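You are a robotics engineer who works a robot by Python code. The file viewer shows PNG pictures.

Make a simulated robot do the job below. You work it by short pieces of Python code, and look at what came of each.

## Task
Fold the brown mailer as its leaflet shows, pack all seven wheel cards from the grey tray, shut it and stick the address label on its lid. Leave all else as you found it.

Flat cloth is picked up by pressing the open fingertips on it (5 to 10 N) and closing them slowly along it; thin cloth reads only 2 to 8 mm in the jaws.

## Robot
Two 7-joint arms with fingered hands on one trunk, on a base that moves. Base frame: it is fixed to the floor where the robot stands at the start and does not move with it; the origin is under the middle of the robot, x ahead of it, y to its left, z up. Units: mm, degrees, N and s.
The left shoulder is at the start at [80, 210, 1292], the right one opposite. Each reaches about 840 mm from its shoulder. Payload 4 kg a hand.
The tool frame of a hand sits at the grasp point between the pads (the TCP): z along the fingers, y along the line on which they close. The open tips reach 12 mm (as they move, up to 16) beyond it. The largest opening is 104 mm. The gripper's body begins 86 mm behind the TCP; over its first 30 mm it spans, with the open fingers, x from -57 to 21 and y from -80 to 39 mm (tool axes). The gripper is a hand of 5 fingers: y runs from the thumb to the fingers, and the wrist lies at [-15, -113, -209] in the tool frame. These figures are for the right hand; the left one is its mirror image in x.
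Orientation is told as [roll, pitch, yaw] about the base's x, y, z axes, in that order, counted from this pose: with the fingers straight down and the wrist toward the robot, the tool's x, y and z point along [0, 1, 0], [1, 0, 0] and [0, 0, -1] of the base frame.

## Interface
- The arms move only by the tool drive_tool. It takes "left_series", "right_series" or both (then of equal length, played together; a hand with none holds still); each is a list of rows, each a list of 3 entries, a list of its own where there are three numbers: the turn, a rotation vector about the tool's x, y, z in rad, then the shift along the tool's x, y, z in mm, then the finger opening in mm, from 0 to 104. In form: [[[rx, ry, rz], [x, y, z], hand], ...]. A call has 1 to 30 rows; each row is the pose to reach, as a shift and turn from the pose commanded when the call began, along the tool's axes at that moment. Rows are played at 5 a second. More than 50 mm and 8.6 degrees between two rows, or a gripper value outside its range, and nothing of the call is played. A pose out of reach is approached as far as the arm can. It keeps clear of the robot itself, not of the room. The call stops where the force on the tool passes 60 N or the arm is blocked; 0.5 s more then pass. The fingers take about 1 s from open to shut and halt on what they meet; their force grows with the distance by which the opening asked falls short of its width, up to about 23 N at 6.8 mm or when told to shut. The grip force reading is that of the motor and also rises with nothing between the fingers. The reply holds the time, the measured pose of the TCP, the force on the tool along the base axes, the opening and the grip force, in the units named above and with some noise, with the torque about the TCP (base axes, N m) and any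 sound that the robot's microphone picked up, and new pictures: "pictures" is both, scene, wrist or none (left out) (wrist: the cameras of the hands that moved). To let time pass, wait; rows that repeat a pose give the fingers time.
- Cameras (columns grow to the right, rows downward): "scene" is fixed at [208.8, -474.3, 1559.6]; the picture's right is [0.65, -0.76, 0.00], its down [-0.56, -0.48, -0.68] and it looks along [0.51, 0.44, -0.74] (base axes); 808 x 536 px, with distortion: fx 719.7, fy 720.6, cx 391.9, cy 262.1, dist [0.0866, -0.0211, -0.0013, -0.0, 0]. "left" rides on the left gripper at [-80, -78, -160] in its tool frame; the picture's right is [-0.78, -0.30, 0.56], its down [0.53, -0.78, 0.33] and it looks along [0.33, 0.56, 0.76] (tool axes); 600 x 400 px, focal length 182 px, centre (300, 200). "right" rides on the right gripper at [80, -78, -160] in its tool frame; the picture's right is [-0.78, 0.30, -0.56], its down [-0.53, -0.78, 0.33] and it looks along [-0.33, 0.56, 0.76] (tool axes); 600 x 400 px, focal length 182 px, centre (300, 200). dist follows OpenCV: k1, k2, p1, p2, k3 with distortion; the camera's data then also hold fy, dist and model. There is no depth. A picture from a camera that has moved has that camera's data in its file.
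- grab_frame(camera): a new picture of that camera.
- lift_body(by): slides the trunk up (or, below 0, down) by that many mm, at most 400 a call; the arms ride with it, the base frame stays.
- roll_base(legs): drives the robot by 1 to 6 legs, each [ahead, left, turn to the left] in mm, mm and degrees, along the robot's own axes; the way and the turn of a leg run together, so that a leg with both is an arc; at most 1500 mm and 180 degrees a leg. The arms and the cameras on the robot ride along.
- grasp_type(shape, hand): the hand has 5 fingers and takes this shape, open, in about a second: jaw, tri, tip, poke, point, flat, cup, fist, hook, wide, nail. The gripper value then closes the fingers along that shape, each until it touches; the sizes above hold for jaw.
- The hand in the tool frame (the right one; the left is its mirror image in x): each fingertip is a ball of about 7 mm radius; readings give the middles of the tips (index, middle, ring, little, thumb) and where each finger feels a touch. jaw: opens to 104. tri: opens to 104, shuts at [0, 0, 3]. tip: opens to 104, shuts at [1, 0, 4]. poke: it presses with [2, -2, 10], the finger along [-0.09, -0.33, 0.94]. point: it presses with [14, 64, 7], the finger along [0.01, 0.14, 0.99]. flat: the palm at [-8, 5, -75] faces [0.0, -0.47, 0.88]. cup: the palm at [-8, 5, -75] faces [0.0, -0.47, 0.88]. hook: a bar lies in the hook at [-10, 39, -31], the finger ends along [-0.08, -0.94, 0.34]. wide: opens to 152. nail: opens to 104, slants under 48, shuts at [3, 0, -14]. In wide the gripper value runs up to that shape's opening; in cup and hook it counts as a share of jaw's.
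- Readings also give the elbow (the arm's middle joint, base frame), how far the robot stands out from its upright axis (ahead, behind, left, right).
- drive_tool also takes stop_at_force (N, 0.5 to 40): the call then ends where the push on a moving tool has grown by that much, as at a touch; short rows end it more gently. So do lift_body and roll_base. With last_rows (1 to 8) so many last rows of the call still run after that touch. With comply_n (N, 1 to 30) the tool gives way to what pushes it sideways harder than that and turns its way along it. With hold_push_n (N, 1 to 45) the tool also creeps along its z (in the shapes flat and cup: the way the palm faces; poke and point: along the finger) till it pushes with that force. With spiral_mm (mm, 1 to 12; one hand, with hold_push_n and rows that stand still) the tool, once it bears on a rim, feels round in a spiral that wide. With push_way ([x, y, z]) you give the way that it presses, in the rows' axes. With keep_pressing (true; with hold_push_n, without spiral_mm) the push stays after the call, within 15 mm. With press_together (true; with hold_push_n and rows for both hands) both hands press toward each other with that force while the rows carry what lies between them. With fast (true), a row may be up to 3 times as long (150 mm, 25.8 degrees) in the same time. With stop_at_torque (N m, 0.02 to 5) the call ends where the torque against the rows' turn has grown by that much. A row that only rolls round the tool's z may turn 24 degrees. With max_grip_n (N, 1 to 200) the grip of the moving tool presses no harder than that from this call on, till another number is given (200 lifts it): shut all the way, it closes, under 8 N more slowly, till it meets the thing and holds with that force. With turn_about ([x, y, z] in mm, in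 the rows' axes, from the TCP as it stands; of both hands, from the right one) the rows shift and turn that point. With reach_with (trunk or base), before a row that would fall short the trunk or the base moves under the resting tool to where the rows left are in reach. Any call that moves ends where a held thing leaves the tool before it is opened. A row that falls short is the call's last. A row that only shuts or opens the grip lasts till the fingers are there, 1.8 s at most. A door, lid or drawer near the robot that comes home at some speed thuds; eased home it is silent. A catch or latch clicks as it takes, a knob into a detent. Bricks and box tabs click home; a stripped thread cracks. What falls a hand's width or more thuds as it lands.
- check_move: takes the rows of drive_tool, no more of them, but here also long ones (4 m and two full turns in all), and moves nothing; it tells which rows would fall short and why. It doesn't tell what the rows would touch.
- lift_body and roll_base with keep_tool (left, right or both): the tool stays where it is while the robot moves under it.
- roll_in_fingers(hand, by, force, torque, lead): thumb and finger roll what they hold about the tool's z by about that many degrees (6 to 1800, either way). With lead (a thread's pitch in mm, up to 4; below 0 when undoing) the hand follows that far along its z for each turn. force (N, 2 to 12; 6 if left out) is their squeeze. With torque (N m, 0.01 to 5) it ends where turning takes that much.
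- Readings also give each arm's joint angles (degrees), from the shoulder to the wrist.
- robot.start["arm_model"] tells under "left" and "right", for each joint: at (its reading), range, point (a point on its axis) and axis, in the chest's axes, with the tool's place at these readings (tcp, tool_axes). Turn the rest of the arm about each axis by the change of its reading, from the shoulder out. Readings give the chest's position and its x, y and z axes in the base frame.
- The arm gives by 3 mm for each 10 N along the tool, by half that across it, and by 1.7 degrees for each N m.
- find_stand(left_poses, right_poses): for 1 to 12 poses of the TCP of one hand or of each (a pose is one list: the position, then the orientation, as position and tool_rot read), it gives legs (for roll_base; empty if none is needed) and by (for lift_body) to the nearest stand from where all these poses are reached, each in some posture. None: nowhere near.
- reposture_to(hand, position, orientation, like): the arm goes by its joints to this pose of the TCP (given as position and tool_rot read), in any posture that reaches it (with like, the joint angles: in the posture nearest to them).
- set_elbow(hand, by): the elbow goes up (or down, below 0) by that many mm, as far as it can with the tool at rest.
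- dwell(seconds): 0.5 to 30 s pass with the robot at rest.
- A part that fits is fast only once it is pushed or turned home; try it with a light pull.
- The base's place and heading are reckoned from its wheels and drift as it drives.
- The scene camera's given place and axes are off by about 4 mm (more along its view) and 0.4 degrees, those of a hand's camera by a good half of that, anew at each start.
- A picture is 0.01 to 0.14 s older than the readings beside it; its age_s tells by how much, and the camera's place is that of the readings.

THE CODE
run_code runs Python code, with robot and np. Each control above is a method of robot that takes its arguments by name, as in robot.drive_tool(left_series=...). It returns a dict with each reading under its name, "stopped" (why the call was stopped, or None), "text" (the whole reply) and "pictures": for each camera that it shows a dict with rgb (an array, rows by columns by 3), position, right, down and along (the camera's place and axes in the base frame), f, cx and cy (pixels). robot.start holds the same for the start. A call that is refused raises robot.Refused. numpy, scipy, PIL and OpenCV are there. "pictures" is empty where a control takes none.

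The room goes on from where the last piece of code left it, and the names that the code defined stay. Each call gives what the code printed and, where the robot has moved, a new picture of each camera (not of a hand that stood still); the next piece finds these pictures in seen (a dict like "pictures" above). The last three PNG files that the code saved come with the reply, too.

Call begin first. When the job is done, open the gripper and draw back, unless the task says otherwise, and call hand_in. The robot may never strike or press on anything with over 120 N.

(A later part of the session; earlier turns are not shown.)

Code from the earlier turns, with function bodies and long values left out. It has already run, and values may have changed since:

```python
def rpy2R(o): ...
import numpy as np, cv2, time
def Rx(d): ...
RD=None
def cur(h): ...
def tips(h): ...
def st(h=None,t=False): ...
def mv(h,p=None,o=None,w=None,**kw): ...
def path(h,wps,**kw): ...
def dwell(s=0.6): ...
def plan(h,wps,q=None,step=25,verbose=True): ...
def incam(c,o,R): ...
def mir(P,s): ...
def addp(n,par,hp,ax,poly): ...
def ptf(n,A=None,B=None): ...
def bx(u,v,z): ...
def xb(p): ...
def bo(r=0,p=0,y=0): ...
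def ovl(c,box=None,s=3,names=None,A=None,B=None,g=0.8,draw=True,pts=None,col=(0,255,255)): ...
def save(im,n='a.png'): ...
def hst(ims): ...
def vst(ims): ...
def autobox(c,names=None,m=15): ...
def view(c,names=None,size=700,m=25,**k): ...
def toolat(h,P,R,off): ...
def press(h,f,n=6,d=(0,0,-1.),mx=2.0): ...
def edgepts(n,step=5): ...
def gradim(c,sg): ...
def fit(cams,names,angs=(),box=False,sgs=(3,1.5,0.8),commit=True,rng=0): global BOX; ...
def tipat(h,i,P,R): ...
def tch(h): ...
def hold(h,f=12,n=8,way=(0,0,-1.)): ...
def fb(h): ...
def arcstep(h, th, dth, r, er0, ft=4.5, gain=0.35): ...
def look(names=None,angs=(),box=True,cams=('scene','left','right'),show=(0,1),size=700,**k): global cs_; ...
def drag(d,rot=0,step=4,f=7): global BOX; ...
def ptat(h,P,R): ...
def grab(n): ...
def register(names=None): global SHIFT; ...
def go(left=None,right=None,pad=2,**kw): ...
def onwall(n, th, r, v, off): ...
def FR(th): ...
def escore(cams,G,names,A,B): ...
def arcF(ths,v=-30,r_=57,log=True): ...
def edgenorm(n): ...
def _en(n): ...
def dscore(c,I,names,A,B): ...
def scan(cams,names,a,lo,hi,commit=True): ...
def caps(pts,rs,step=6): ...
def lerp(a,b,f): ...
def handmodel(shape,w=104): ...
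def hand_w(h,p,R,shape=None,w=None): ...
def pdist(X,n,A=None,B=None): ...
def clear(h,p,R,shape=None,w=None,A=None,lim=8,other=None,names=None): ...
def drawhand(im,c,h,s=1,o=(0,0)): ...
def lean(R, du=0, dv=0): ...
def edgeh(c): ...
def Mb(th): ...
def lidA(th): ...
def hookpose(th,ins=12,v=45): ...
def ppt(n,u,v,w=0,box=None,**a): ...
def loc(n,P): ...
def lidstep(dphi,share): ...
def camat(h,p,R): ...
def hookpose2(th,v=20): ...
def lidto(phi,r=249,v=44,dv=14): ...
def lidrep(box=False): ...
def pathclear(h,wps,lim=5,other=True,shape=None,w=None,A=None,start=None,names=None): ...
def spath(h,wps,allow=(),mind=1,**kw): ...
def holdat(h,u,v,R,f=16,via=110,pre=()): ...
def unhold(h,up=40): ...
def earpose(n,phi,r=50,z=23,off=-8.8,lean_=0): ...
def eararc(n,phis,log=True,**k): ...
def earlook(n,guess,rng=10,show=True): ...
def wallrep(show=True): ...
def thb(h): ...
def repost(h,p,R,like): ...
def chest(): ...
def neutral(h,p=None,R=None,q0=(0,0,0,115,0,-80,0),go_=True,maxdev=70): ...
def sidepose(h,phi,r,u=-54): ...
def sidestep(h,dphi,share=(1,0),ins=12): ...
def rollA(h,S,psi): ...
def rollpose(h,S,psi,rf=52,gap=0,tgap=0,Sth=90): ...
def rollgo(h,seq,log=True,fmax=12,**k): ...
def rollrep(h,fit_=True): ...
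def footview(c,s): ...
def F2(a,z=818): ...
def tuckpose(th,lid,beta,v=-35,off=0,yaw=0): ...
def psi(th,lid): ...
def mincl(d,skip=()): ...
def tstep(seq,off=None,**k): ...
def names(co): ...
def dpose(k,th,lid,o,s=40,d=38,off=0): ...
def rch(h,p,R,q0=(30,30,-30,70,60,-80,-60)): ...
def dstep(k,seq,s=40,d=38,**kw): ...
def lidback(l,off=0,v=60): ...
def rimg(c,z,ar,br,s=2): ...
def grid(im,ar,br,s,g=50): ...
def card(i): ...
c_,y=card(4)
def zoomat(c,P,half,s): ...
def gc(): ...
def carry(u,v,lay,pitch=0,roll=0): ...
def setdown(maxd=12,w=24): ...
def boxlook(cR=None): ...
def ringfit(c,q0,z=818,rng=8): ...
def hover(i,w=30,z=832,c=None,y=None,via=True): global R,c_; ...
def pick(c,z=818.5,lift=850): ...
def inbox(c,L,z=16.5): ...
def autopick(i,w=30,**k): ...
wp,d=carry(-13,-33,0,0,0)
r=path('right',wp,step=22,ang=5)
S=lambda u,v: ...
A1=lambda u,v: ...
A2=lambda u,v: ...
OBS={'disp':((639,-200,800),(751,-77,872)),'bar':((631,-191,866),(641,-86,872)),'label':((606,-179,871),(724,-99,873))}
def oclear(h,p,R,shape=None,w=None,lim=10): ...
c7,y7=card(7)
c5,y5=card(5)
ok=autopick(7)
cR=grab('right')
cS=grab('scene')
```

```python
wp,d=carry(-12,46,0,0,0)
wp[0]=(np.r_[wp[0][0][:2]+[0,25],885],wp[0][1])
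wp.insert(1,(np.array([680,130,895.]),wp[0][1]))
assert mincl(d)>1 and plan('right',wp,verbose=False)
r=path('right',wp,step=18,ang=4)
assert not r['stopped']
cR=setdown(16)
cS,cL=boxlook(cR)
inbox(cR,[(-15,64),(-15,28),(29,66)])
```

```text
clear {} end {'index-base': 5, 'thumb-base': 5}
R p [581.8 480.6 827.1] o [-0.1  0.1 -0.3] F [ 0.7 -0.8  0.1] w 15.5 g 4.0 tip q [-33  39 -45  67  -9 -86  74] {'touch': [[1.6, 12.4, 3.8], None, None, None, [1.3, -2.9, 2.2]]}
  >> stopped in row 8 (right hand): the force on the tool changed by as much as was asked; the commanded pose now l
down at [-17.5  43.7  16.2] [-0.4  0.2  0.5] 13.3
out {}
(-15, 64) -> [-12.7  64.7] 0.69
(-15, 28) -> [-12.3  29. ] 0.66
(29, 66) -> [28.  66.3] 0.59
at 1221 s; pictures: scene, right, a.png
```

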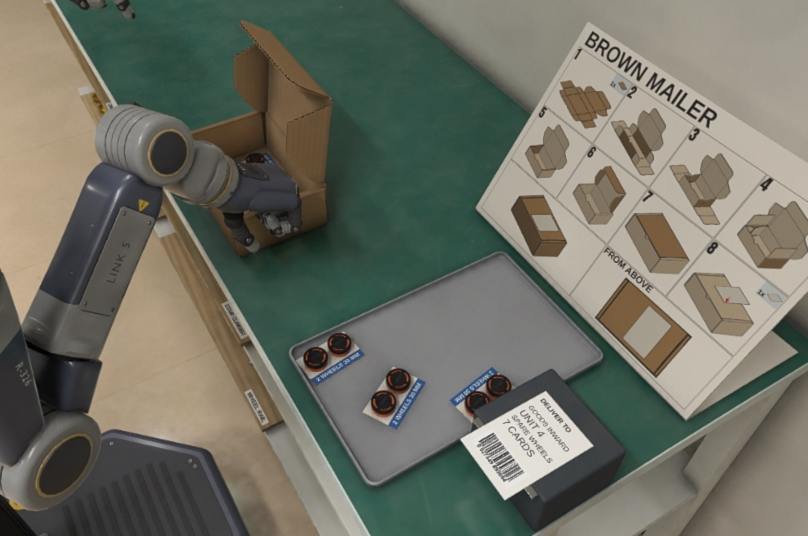

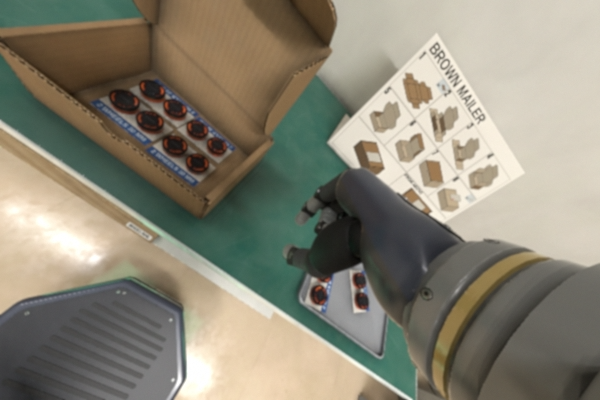

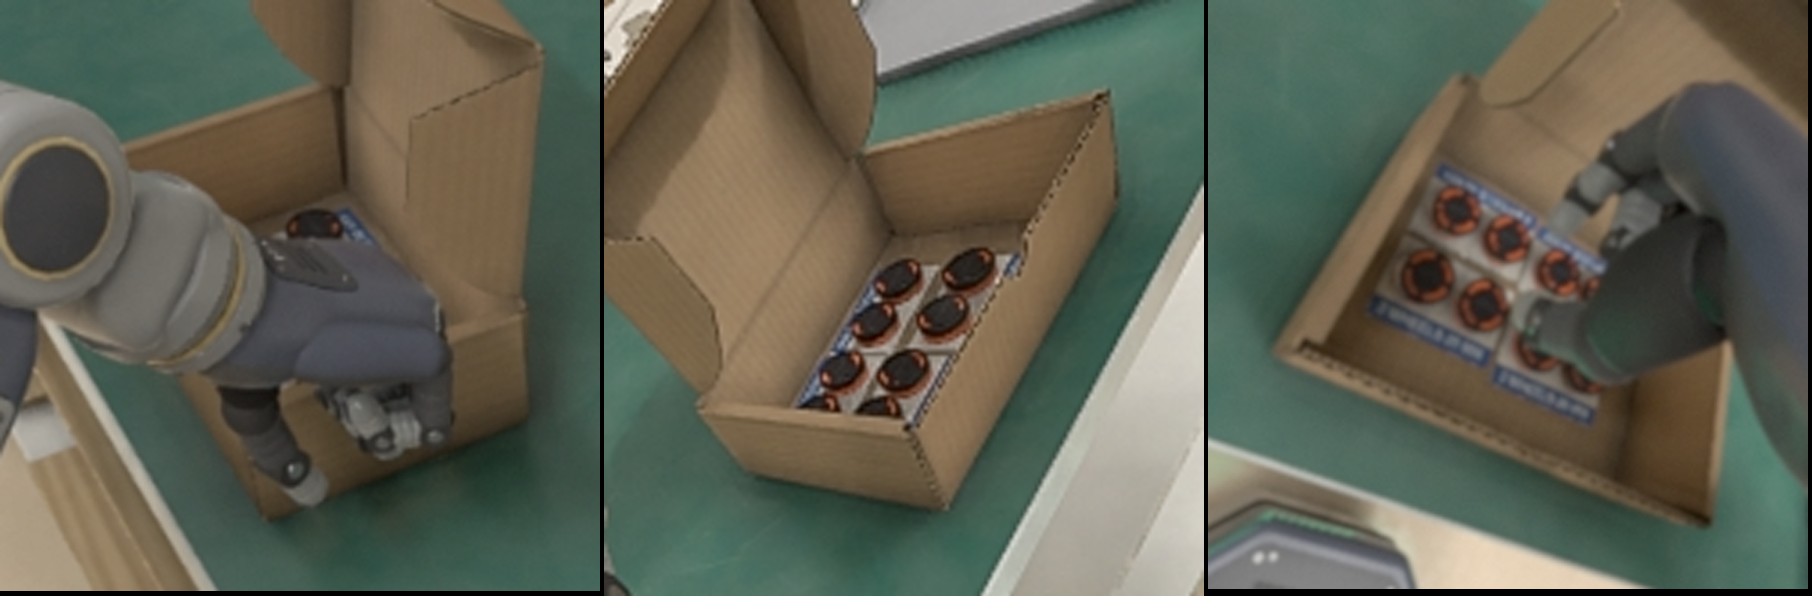

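```python
cR=hover(1,20)
```

```text
R p [555.3 111.7 830.9] o [ 0.   0.  97.2] F [ 0.7 -0.6 -0.1] w 20.1 g 0.0 tip q [  53   24  -51   88   57 -105  -88] {}
wheel (575.2, 112.8) offset [-0.3  0.3] 0.4
wheel (539.2, 108.4) offset [ 0.3 -0.7] 0.71
at 1225 s; pictures: scene, right, a.png
```

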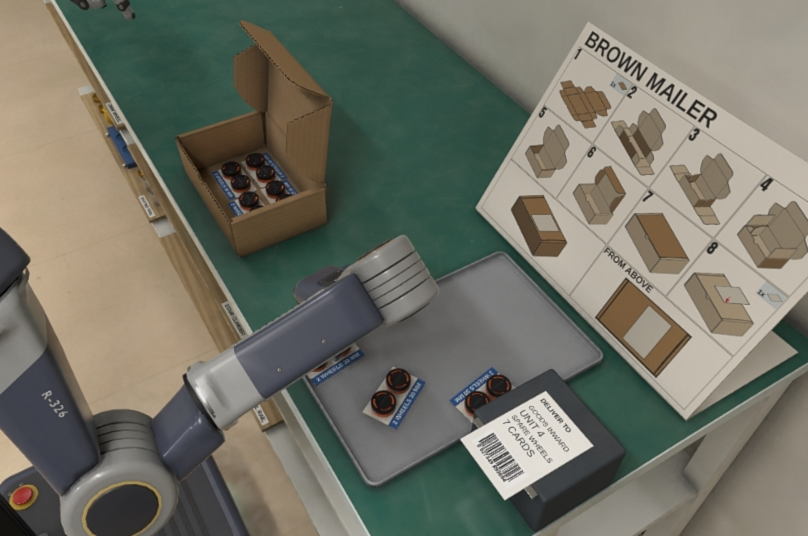

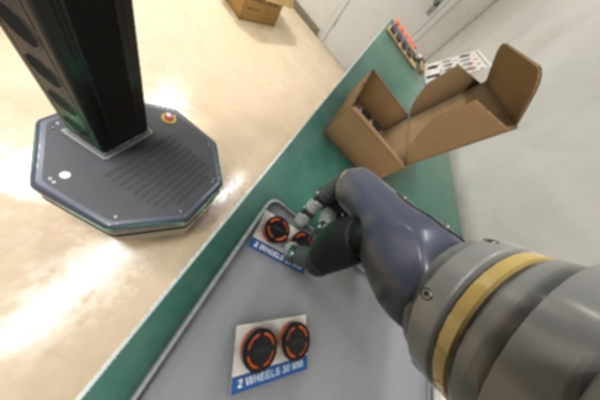

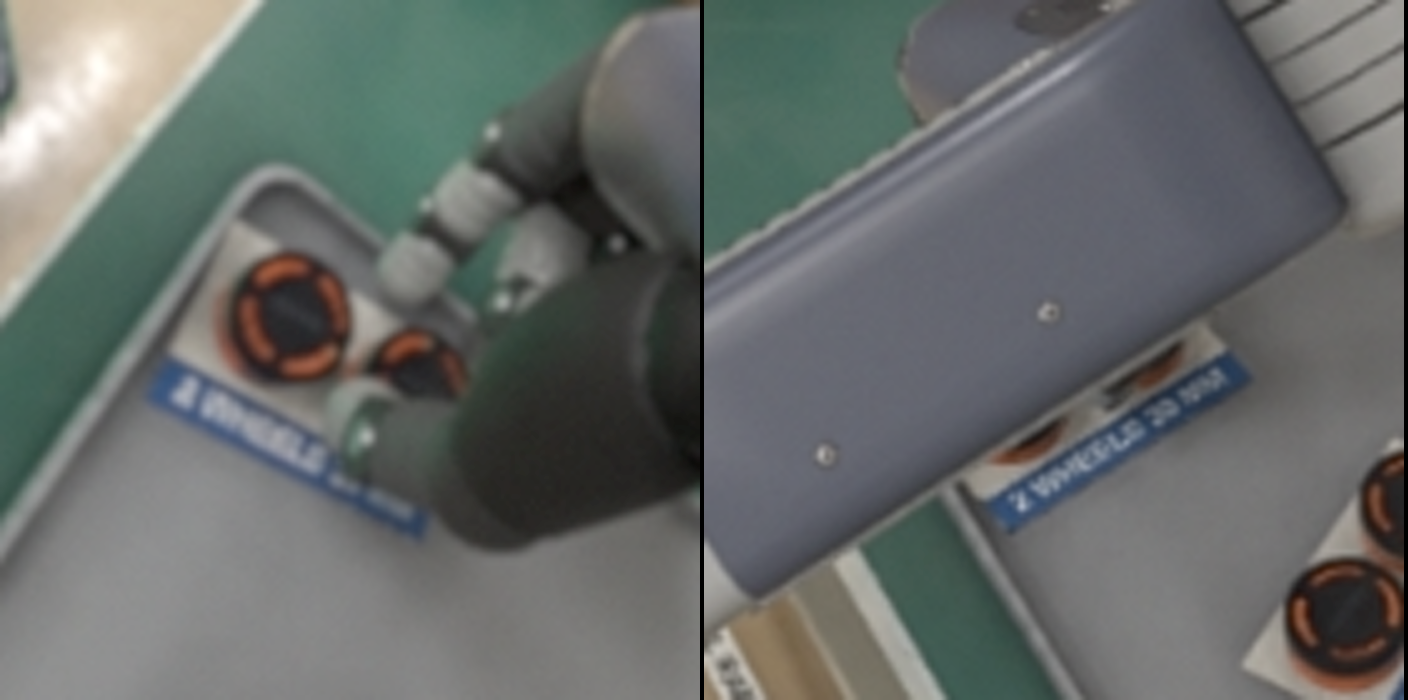

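```python
ok=pick((558.0,111.0),z=819);print(ok)
cR=grab('right');cS=grab('scene')
save(hst([zoomat(cR,np.r_[c_,845],70,5),zoomat(cS,np.r_[c_,845],70,5)]))
```

```text
at [558.9 111.3 817.7] [-0.8 -0.6  0.8] [[556.6, 129.5, 814.1], [561.6, 93.4, 814.5]]
R p [559.3 110.8 849.9] o [ 0.   0.1 97.2] F [-0.7  0.2 -1. ] w 11.8 g 2.9 tip q [  52   26  -49   90   59 -107  -85] {'touch': [[0.7, 7.8, 4.8], None, None, None, [0.6, -7.6, 3.1]]}
False
at 1231 s; pictures: scene, right, a.png
```

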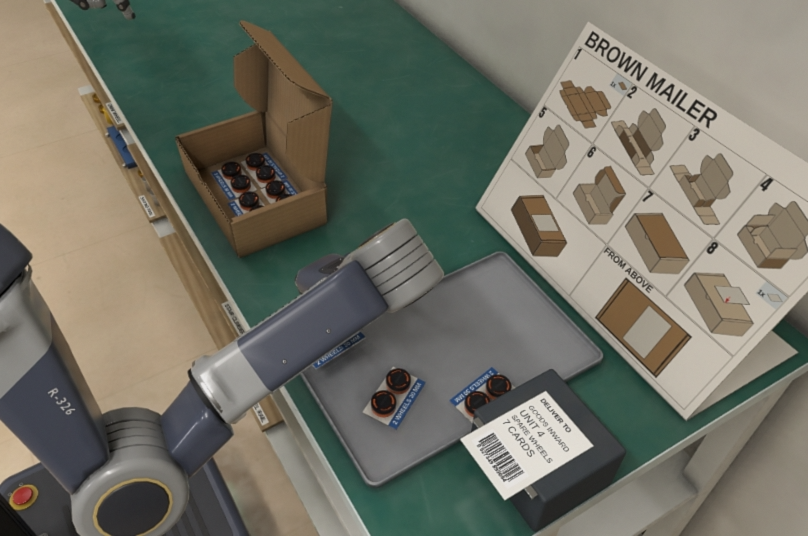

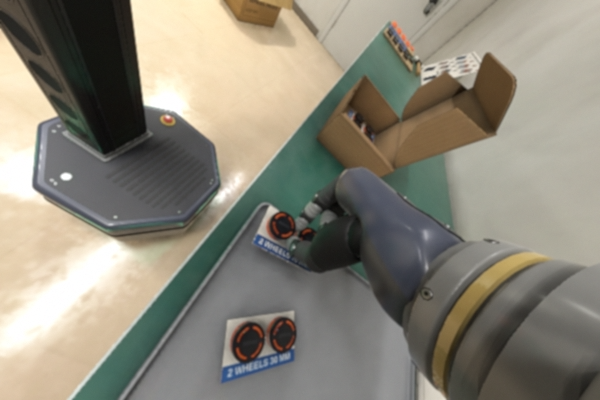

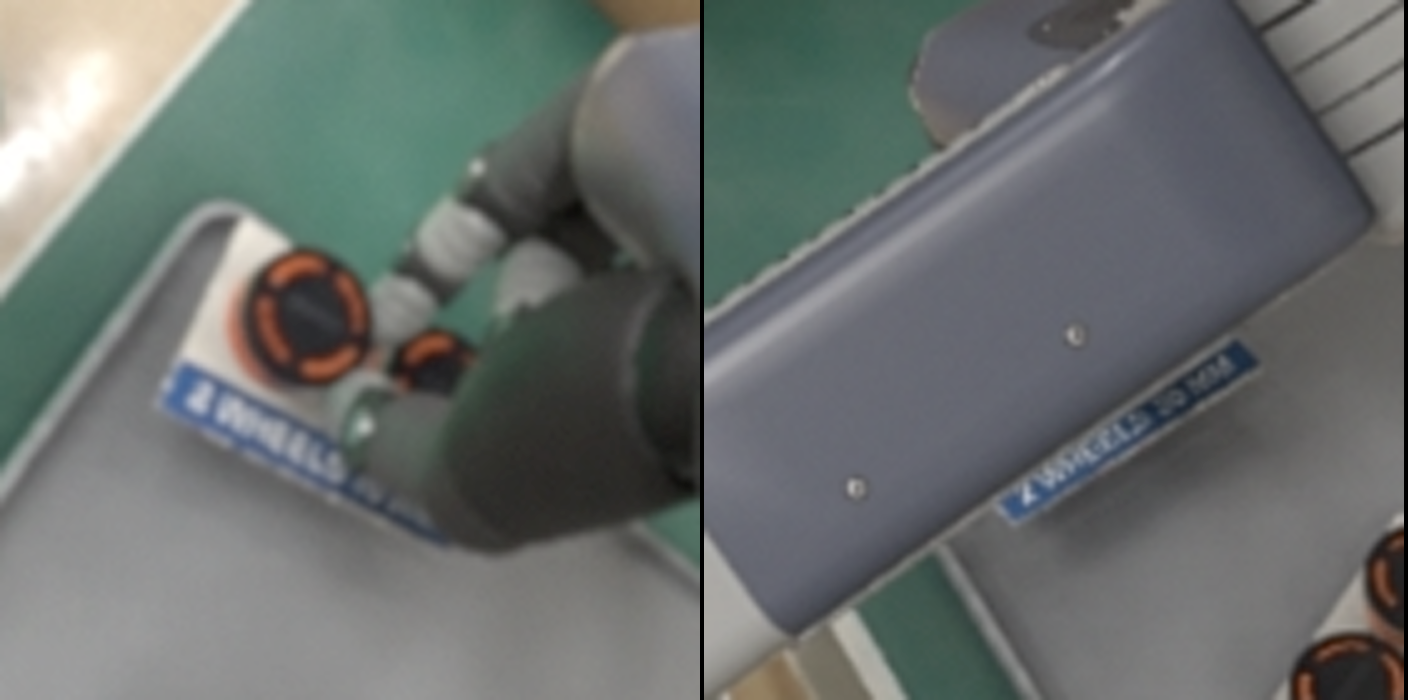

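```python
w0=RD['right_gripper_width'];dwell(1.5);st('right')
assert abs(RD['right_gripper_width']-w0)<1.5 and RD['right_finger_force']>2
wp,d=carry(-11,-32,1,0,0)
wp[0]=(np.array([580,130,870.]),wp[0][1])
wp.insert(1,(np.array([580,190,890.]),rpy2R((0,0,30))))
assert mincl(d)>1 and plan('right',wp,verbose=False)
r=path('right',wp,step=18,ang=4)
assert not r['stopped']
cR=setdown(18)
cS,cL=boxlook(cR)
inbox(cR,[(-12,-14),(-12,-50)],29.5)
```

```text
R p [559.2 110.8 849.8] o [ 0.   0.  97.2] F [-1.   0.3 -0.1] w 11.8 g 3.8 tip q [  52   26  -49   90   59 -107  -85] {'touch': [[0.9, 7.8, 4.3], None, None, None, [0.8, -8.0, 3.3]]}
clear {} end {}
R p [589.  403.2 841. ] o [-0.2  0.  -0.4] F [-0.6  0.2  0. ] w 10.9 g 3.7 tip q [-13  32 -57  85  -8 -89  68] {'touch': [[0.9, 8.4, 3.6], None, None, None, [0.6, -7.7, 3.4]]}
  >> stopped in row 7 (right hand): the force on the tool changed by as much as was asked; the commanded pose now l
down at [ -9.6 -32.9  31.1] [-0.4  0.9  1. ] 11.4
out {}
(-12, -14) -> [-10.  -14.3] 0.71
(-12, -50) -> [ -9.7 -50.3] 0.63
at 1251 s; pictures: scene, right, a.png
```

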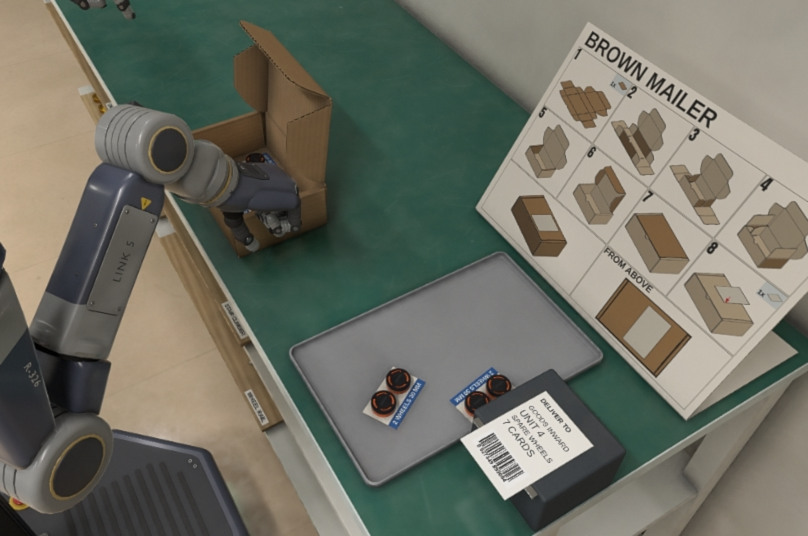

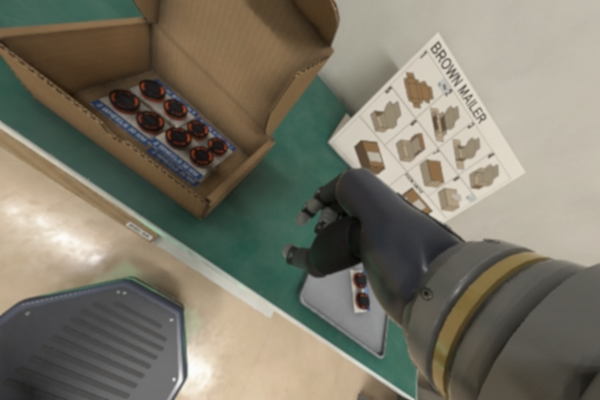

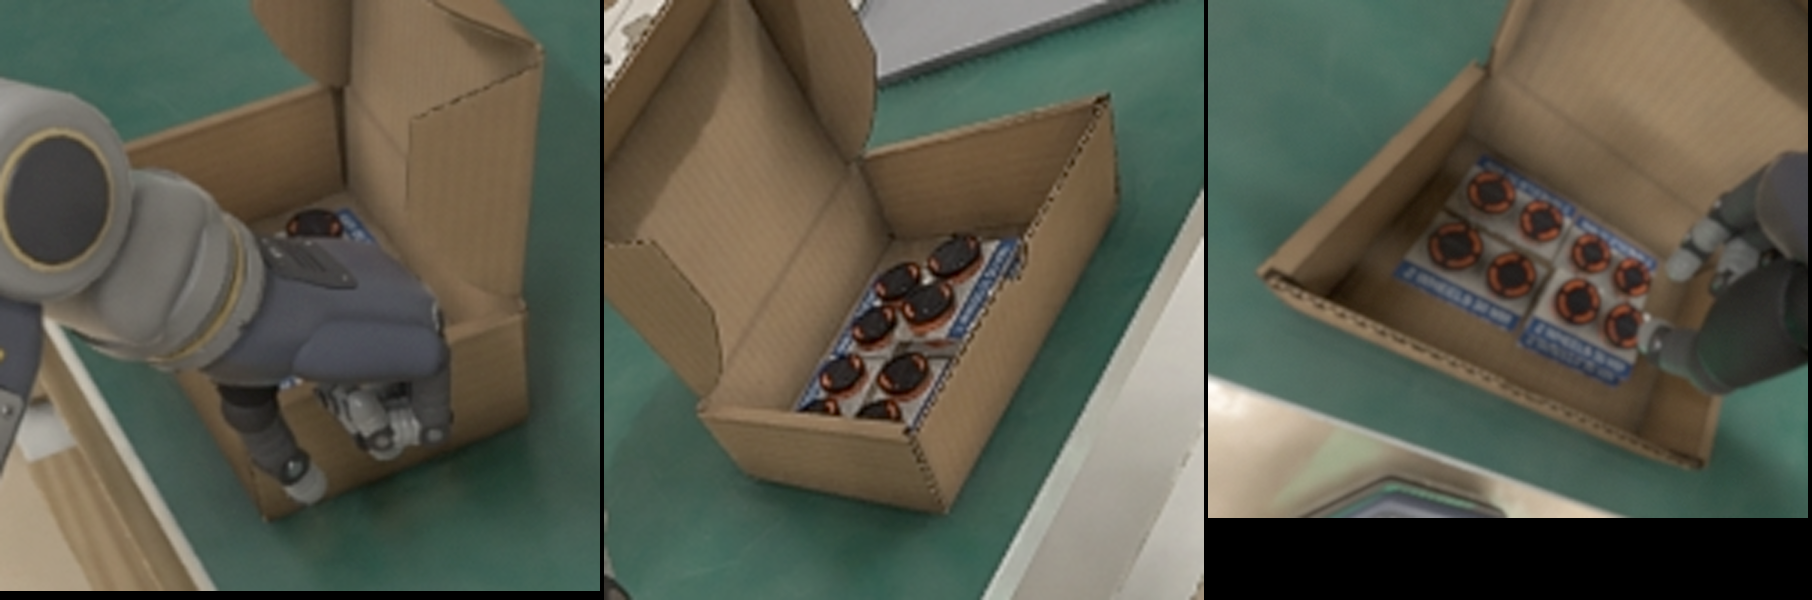

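```python
y2=card(2)[1]-180
print(oclear('right',np.r_[card(2)[0],818.5],rpy2R((0,0,y2)),'tip',30))
mv('right',np.array([600,100,915.]),rpy2R((0,0,-20)),30,quiet=True)
ok=autopick(2,y=y2);print(ok)
```

```text
{}
R p [591.5  20.6 832.2] o [ -0.1   0.  -59.9] F [0.1 1.1 1. ] w 28.8 g 0.0 tip q [ 37   6 -43 104 -30 -92  61] {}
wheel (611.2, 28.4) offset [0.3 1.3] 0.6
wheel (579.6, 10.0) offset [0.3 2.3] 0.51
at [597.8  20.3 819.4] [-0.1 -0.6 -0.3] [[608.9, 1.6, 814.3], [586.0, 41.3, 817.2]]
R p [596.2  18.6 850.3] o [ -0.1   0.  -59.9] F [0.5 0.1 0.1] w 9.1 g 3.3 tip q [ 38   9 -45 105 -28 -96  61] {'touch': [[1.3, 6.2, 2.7], None, None, None, [-1.2, -6.6, 1.8]]}
False
at 1261 s; pictures: scene, right, a.png
```

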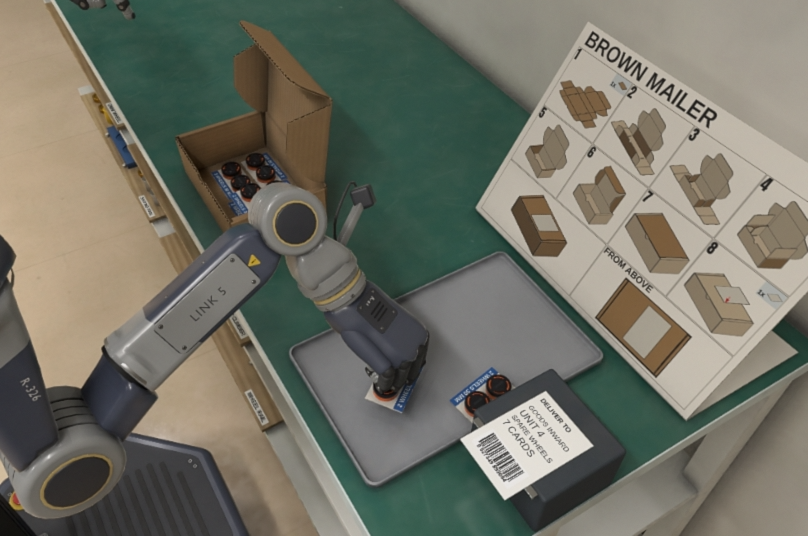

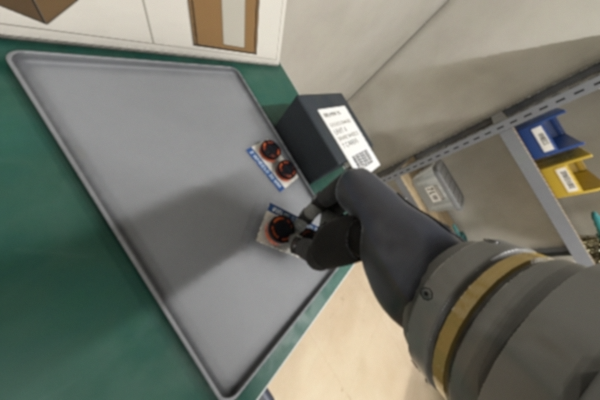

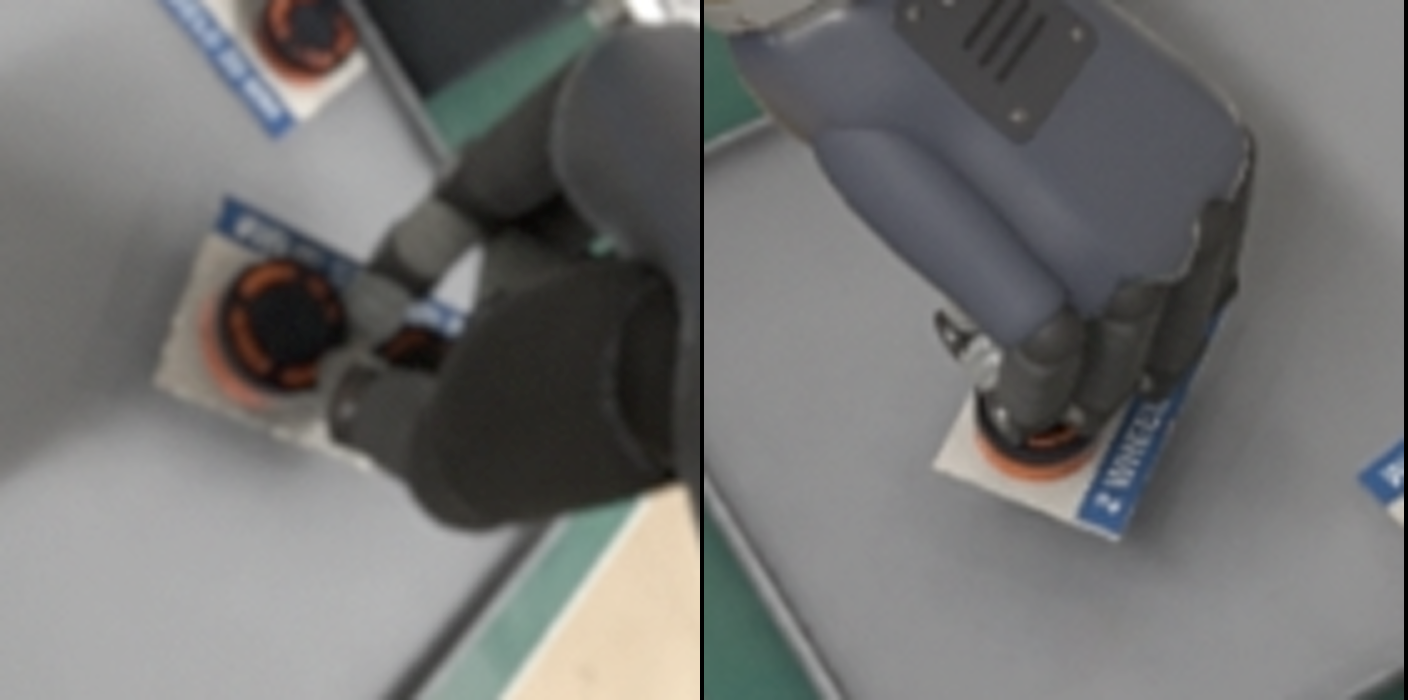

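```python
p,R=cur('right')
mv('right',np.r_[p[:2],826],R,step=8,quiet=True)
mv('right',np.r_[p[:2],817],R,step=2,stop_at_force=2.5)
mv('right',None,None,24,pad=3,quiet=True)
p,R=cur('right')
mv('right',np.r_[p[:2],816],R,step=1.5,stop_at_force=3)
print(tips('right')[[0,4]])
r=mv('right',None,None,0,max_grip_n=8,pad=6)
if r['stopped']: mv('right',None,None,0,pad=4)
mv('right',np.r_[p[:2],850],R,step=6)
cR=grab('right');cS=grab('scene')
save(hst([zoomat(cR,np.r_[c_,845],70,5),zoomat(cS,np.r_[c_,845],70,5)]))
```

```text
R p [598.   16.5 817.2] o [ -0.1   0.  -59.9] F [-0.5 -0.1  1.3] w 9.1 g 3.7 tip q [ 38   6 -44 101 -29 -89  63] {'touch': [[1.3, 4.9, 3.1], None, None, None, [-1.0, -7.6, 2.4]]}
  >> stopped in row 3 (right hand): the force on the tool changed by as much as was asked; the commanded pose now l
R p [598.5  16.6 817.2] o [ -0.1   0.1 -59.8] F [-0.9 -1.  -0.8] w 24.3 g 0.0 tip q [ 38   6 -44 101 -29 -89  63] {'touch': [None, None, None, None, [0.1, -17.7, 1.6]]}
[[608.9   0.1 812.9]
 [588.9  34.1 813.8]]
R p [598.5  16.5 817.2] o [ -0.1   0.  -59.9] F [0.3 0.2 0.3] w 4.9 g 7.9 tip q [ 38   6 -44 101 -29 -89  63] {'touch': [[2.7, -0.8, 3.2], None, None, None, [-0.1, -13.1, 2.6]]}
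R p [599.   18.2 850. ] o [ -0.1   0.  -59.9] F [ 0.4 -1.1 -0.7] w 3.4 g 7.8 tip q [ 37   9 -44 105 -28 -96  61] {'touch': [[3.0, -1.0, 3.9], None, None, None, [-1.2, -13.2, 2.9]]}
at 1271 s; pictures: scene, right, a.png
```

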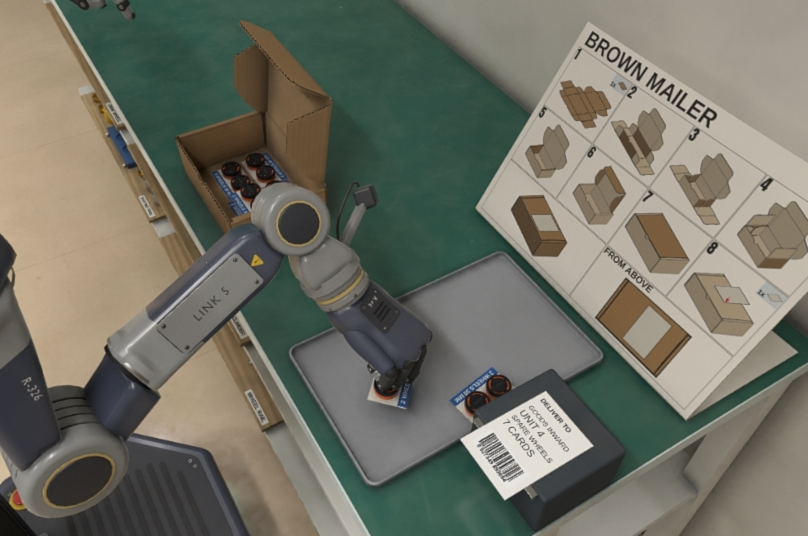

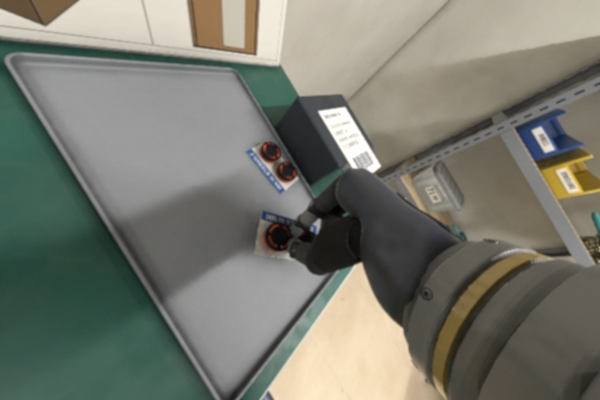

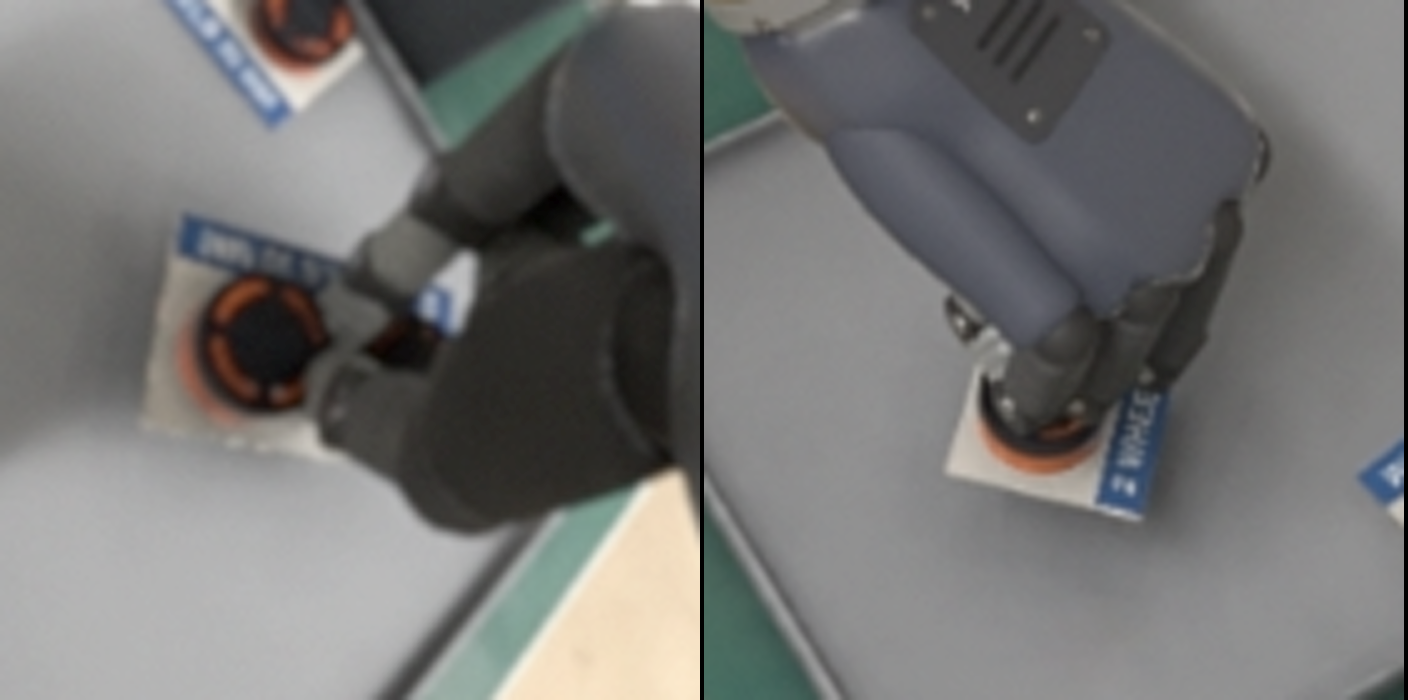

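```python
def carry(u,v,lay,pitch=0,roll=0,yaw=0):
    g=gc();R=bo(roll,pitch,yaw);R1=bo(roll,0,yaw)
    zc=17.0+13.2*lay
    p,Rc_=cur('right')
    wp=[(np.r_[p[:2],885],Rc_),(np.array([590,170,895.]),bo(0,0,0)),(bx(-55,-190,112),bo(0,0,0)),(bx(-50,-100,112),R1),(toolat('right',bx(min(u,-10),v,108),R1,g),R1),(toolat('right',bx(min(u,10),v,75),R,g),R),(toolat('right',bx(u,v,zc+22),R,g),R),(toolat('right',bx(u,v,zc+13),R,g),R)]
    d=pathclear('right',wp,lim=5,w=24)
    print('clear',d,'end',clear('right',toolat('right',bx(u,v,zc+2),R,g),R,'tip',26,lim=5))
    return wp,d
wp,d=carry(26,42,1,-15,0,-11)
assert mincl(d)>1 and plan('right',wp,verbose=False)
r=path('right',wp,step=20,ang=4)
assert not r['stopped']
cR=setdown(18)
cS,cL=boxlook(cR)
inbox(cR,[(28,60),(28,24)],29.5)
```

```text
clear {'index-B': 4, 'index-lid': 4} end {'index-B': 2, 'index-lid': 2}
R p [629.1 476.7 847.5] o [  0.1 -14.9 -11.6] F [-0.6 -0.1 -0.5] w 3.4 g 7.7 tip q [-34  45 -55  59 -17 -90  91] {'touch': [[3.3, -1.3, 4.9], None, None, None, [-2.2, -11.3, 3.2]]}
  >> stopped in row 8 (right hand): the force on the tool changed by as much as was asked; the commanded pose now l
down at [29.7 41.1 35.7] [-0.5  0.2  0.9] 3.1
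out {}
(28, 60) -> [21.9 69.9] 0.49
(28, 24) -> [25.7 21.6] 0.25
at 1290 s; pictures: scene, right, a.png
```

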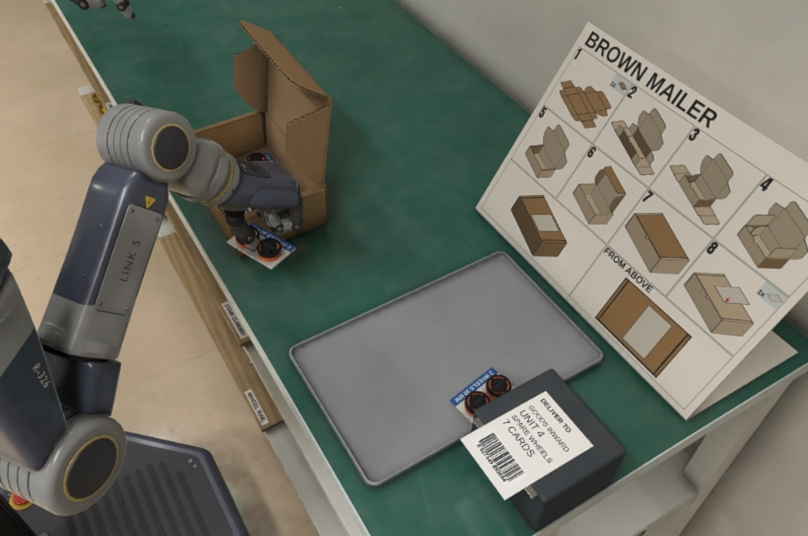

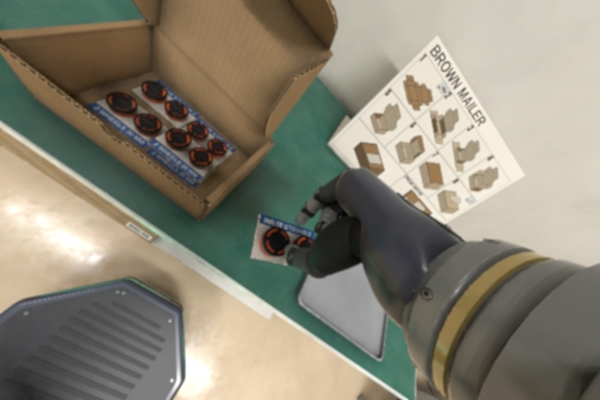

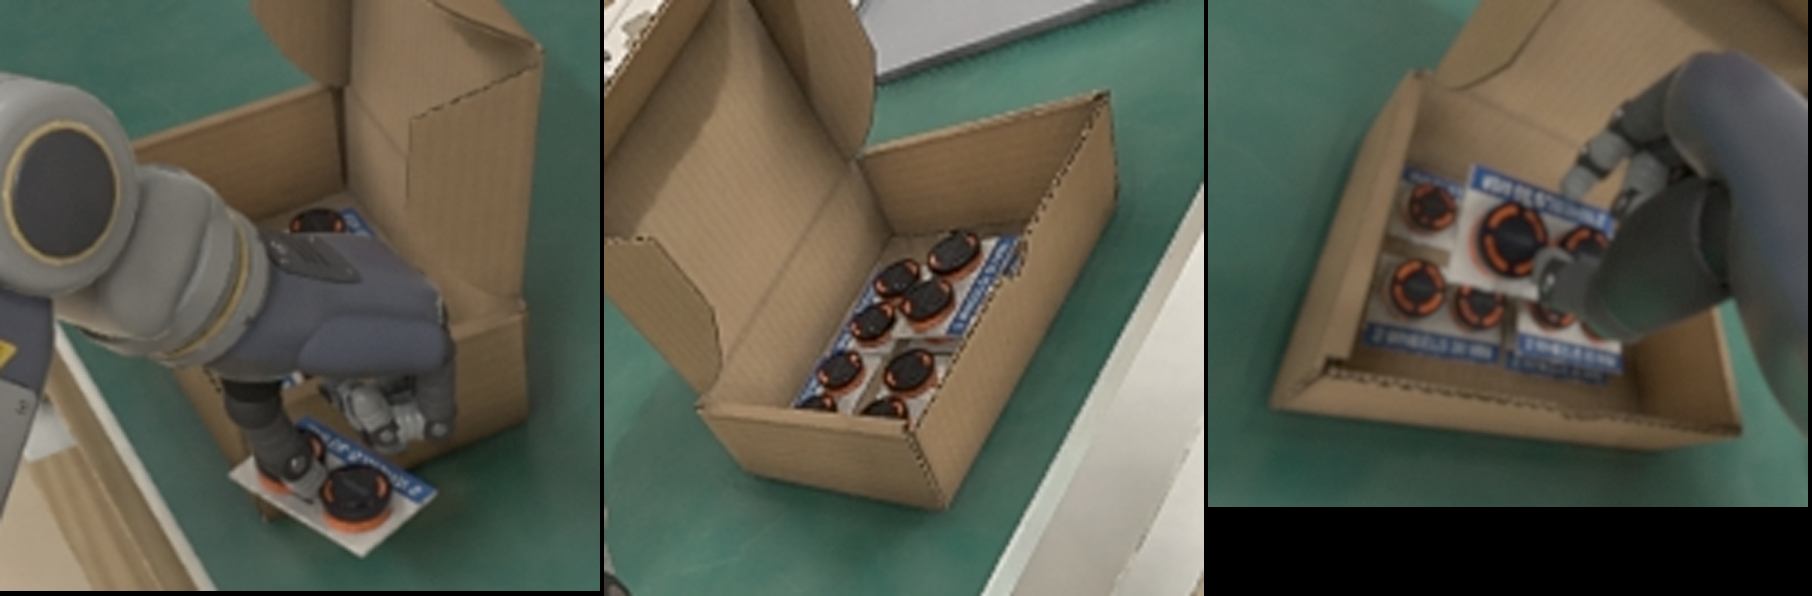

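```python
p,R=cur('right')
mv('right',np.array([580,235,835.]),R,step=12,pad=1)
mv('right',None,None,0,track=True,max_grip_n=3,pad=8)
print(np.array(RD['right_fingertips'])[[0,4]])
cR=grab('right');cS=grab('scene');cL=grab('left');p=cur('right')[0]
save(hst([zoomat(cR,p,70,4.5),zoomat(cS,p,70,4.5),zoomat(cL,p,35,9)]))
```

```text
R p [578.1 234.5 833.9] o [ 0.1 -0.1  9.4] F [ 0.7  0.2 -0.7] w 22.7 g 0.0 tip q [ 38  -2 -60 110 -10 -72  13] {'touch': [None, None, None, None, [-0.7, -18.3, 2.7]]}
R p [578.2 234.5 834.2] o [ 0.1 -0.2  9.4] F [-0.1  0.5  0.4] w 0.0 g 3.1 tip q [ 38  -3 -60 110 -10 -72  13] {'touch': [[1.1, 4.0, 4.3], None, None, None, [-2.0, -8.9, 4.0]]}
[[ 2.8  7.4  4.7]
 [-0.9 -8.8  3.1]]
at 1294 s; pictures: scene, right, a.png
```

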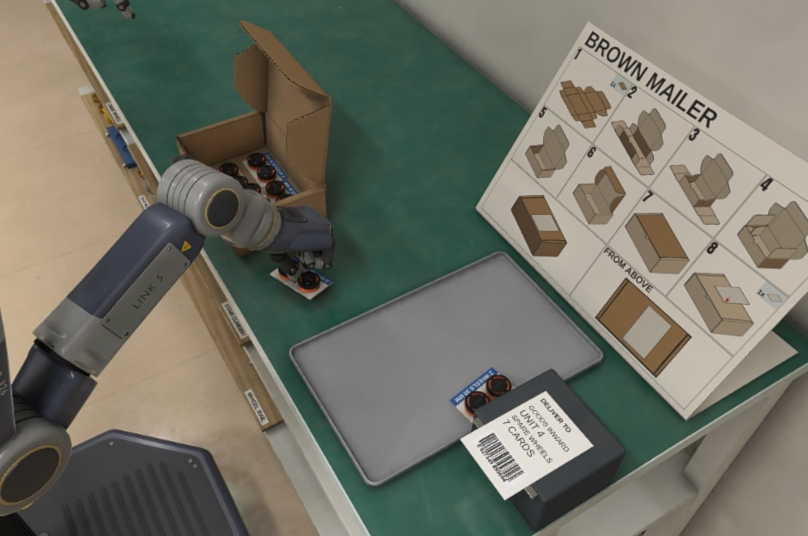

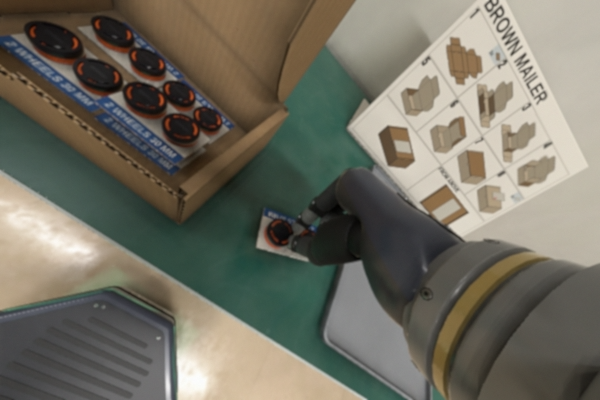

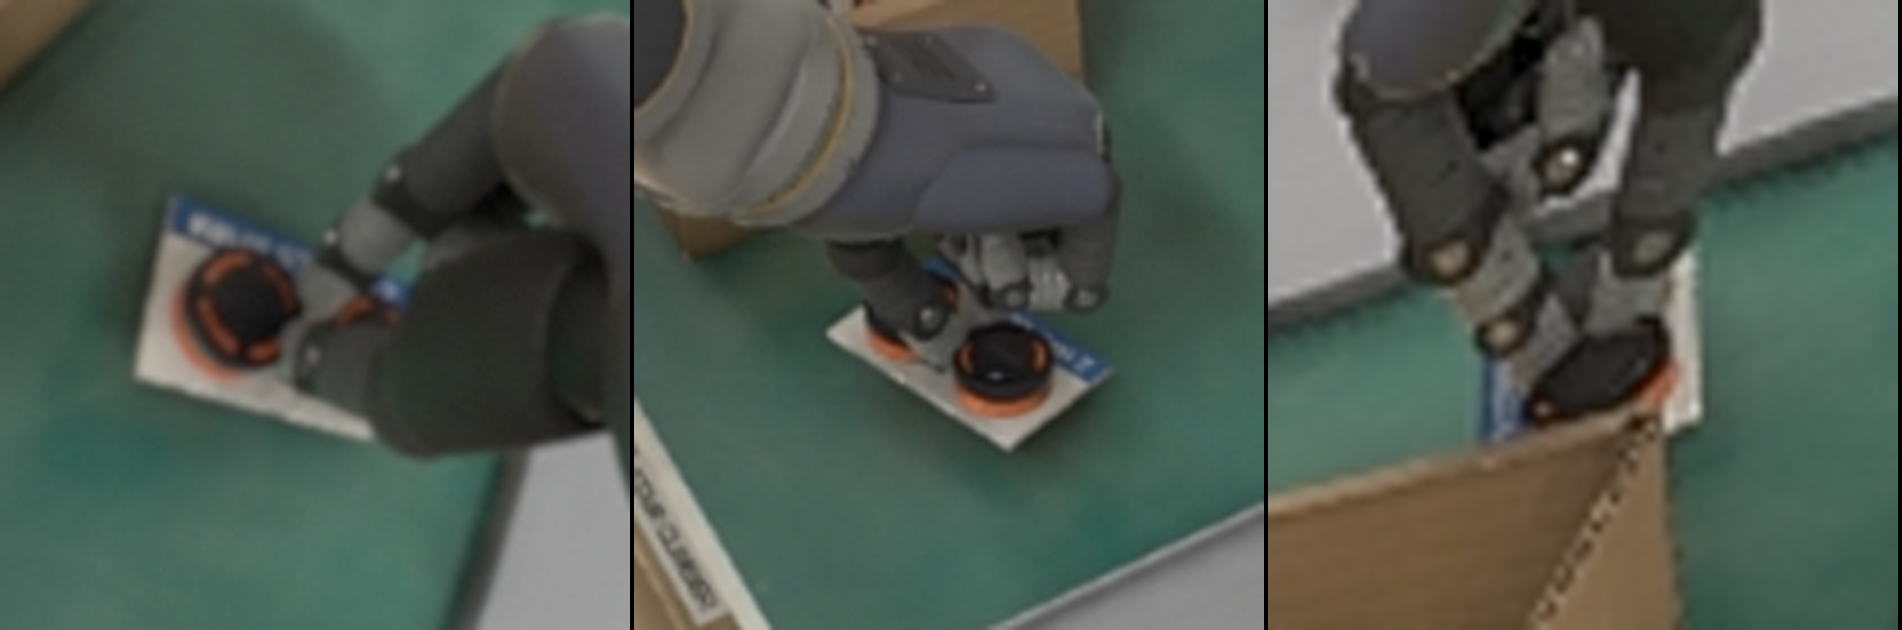

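```python
p,R=cur('right')
mv('right',np.r_[p[:2],806],R,step=2,stop_at_force=5)
print(tips('right')[[0,4]])
p,R=cur('right')
mv('right',p+[0,0,-1.5],R,None,pad=2)
mv('right',None,None,30,track=True,pad=4)
print(tips('right')[[0,4]])
mv('right',p+[0,0,12],R,step=4)
cR=grab('right');cS=grab('scene');cL=grab('left');p=cur('right')[0]
save(hst([zoomat(cR,p,70,4.5),zoomat(cS,p,70,4.5),zoomat(cL,p,35,9)]))
```

```text
>> stopped in row 13 (right hand): the force on the tool changed by as much as was asked; the commanded pose now 
R p [580.4 234.4 815.9] o [ 0.1 -0.2  9.4] F [-0.6  0.8  0.8] w 0.0 g 2.7 tip q [ 38  -5 -59 107 -11 -68  12] {'touch': [[1.4, 4.6, 4.9], None, None, None, [-2.1, -8.0, 4.1]]}
[[585.6 237.6 811.1]
 [571.8 232.1 812.8]]
R p [580.2 234.7 815.5] o [ 0.1 -0.3  9.4] F [ 0.  -1.3  3.8] w 0.0 g 3.3 tip q [ 38  -5 -59 107 -12 -68  12] {'touch': [[1.7, 4.3, 5.7], None, None, None, [-2.4, -8.2, 2.6]]}
R p [579.7 235.6 815.1] o [ 0.1 -0.1  9.4] F [-0.4 -0.4  1.7] w 29.3 g 0.1 tip q [ 38  -5 -59 107 -11 -68  12] {'touch': [None, None, None, None, [-0.5, -22.2, 3.0]]}
[[601.1 238.9 811. ]
 [556.2 231.7 812. ]]
R p [581.2 233.4 827.3] o [ 0.1 -0.2  9.4] F [-0.3 -0.2 -0.5] w 28.0 g 0.1 tip q [ 37  -3 -60 109 -10 -71  13] {'touch': [None, None, None, None, [0.4, -21.3, 3.5]]}
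at 1301 s; pictures: scene, right, a.png
```

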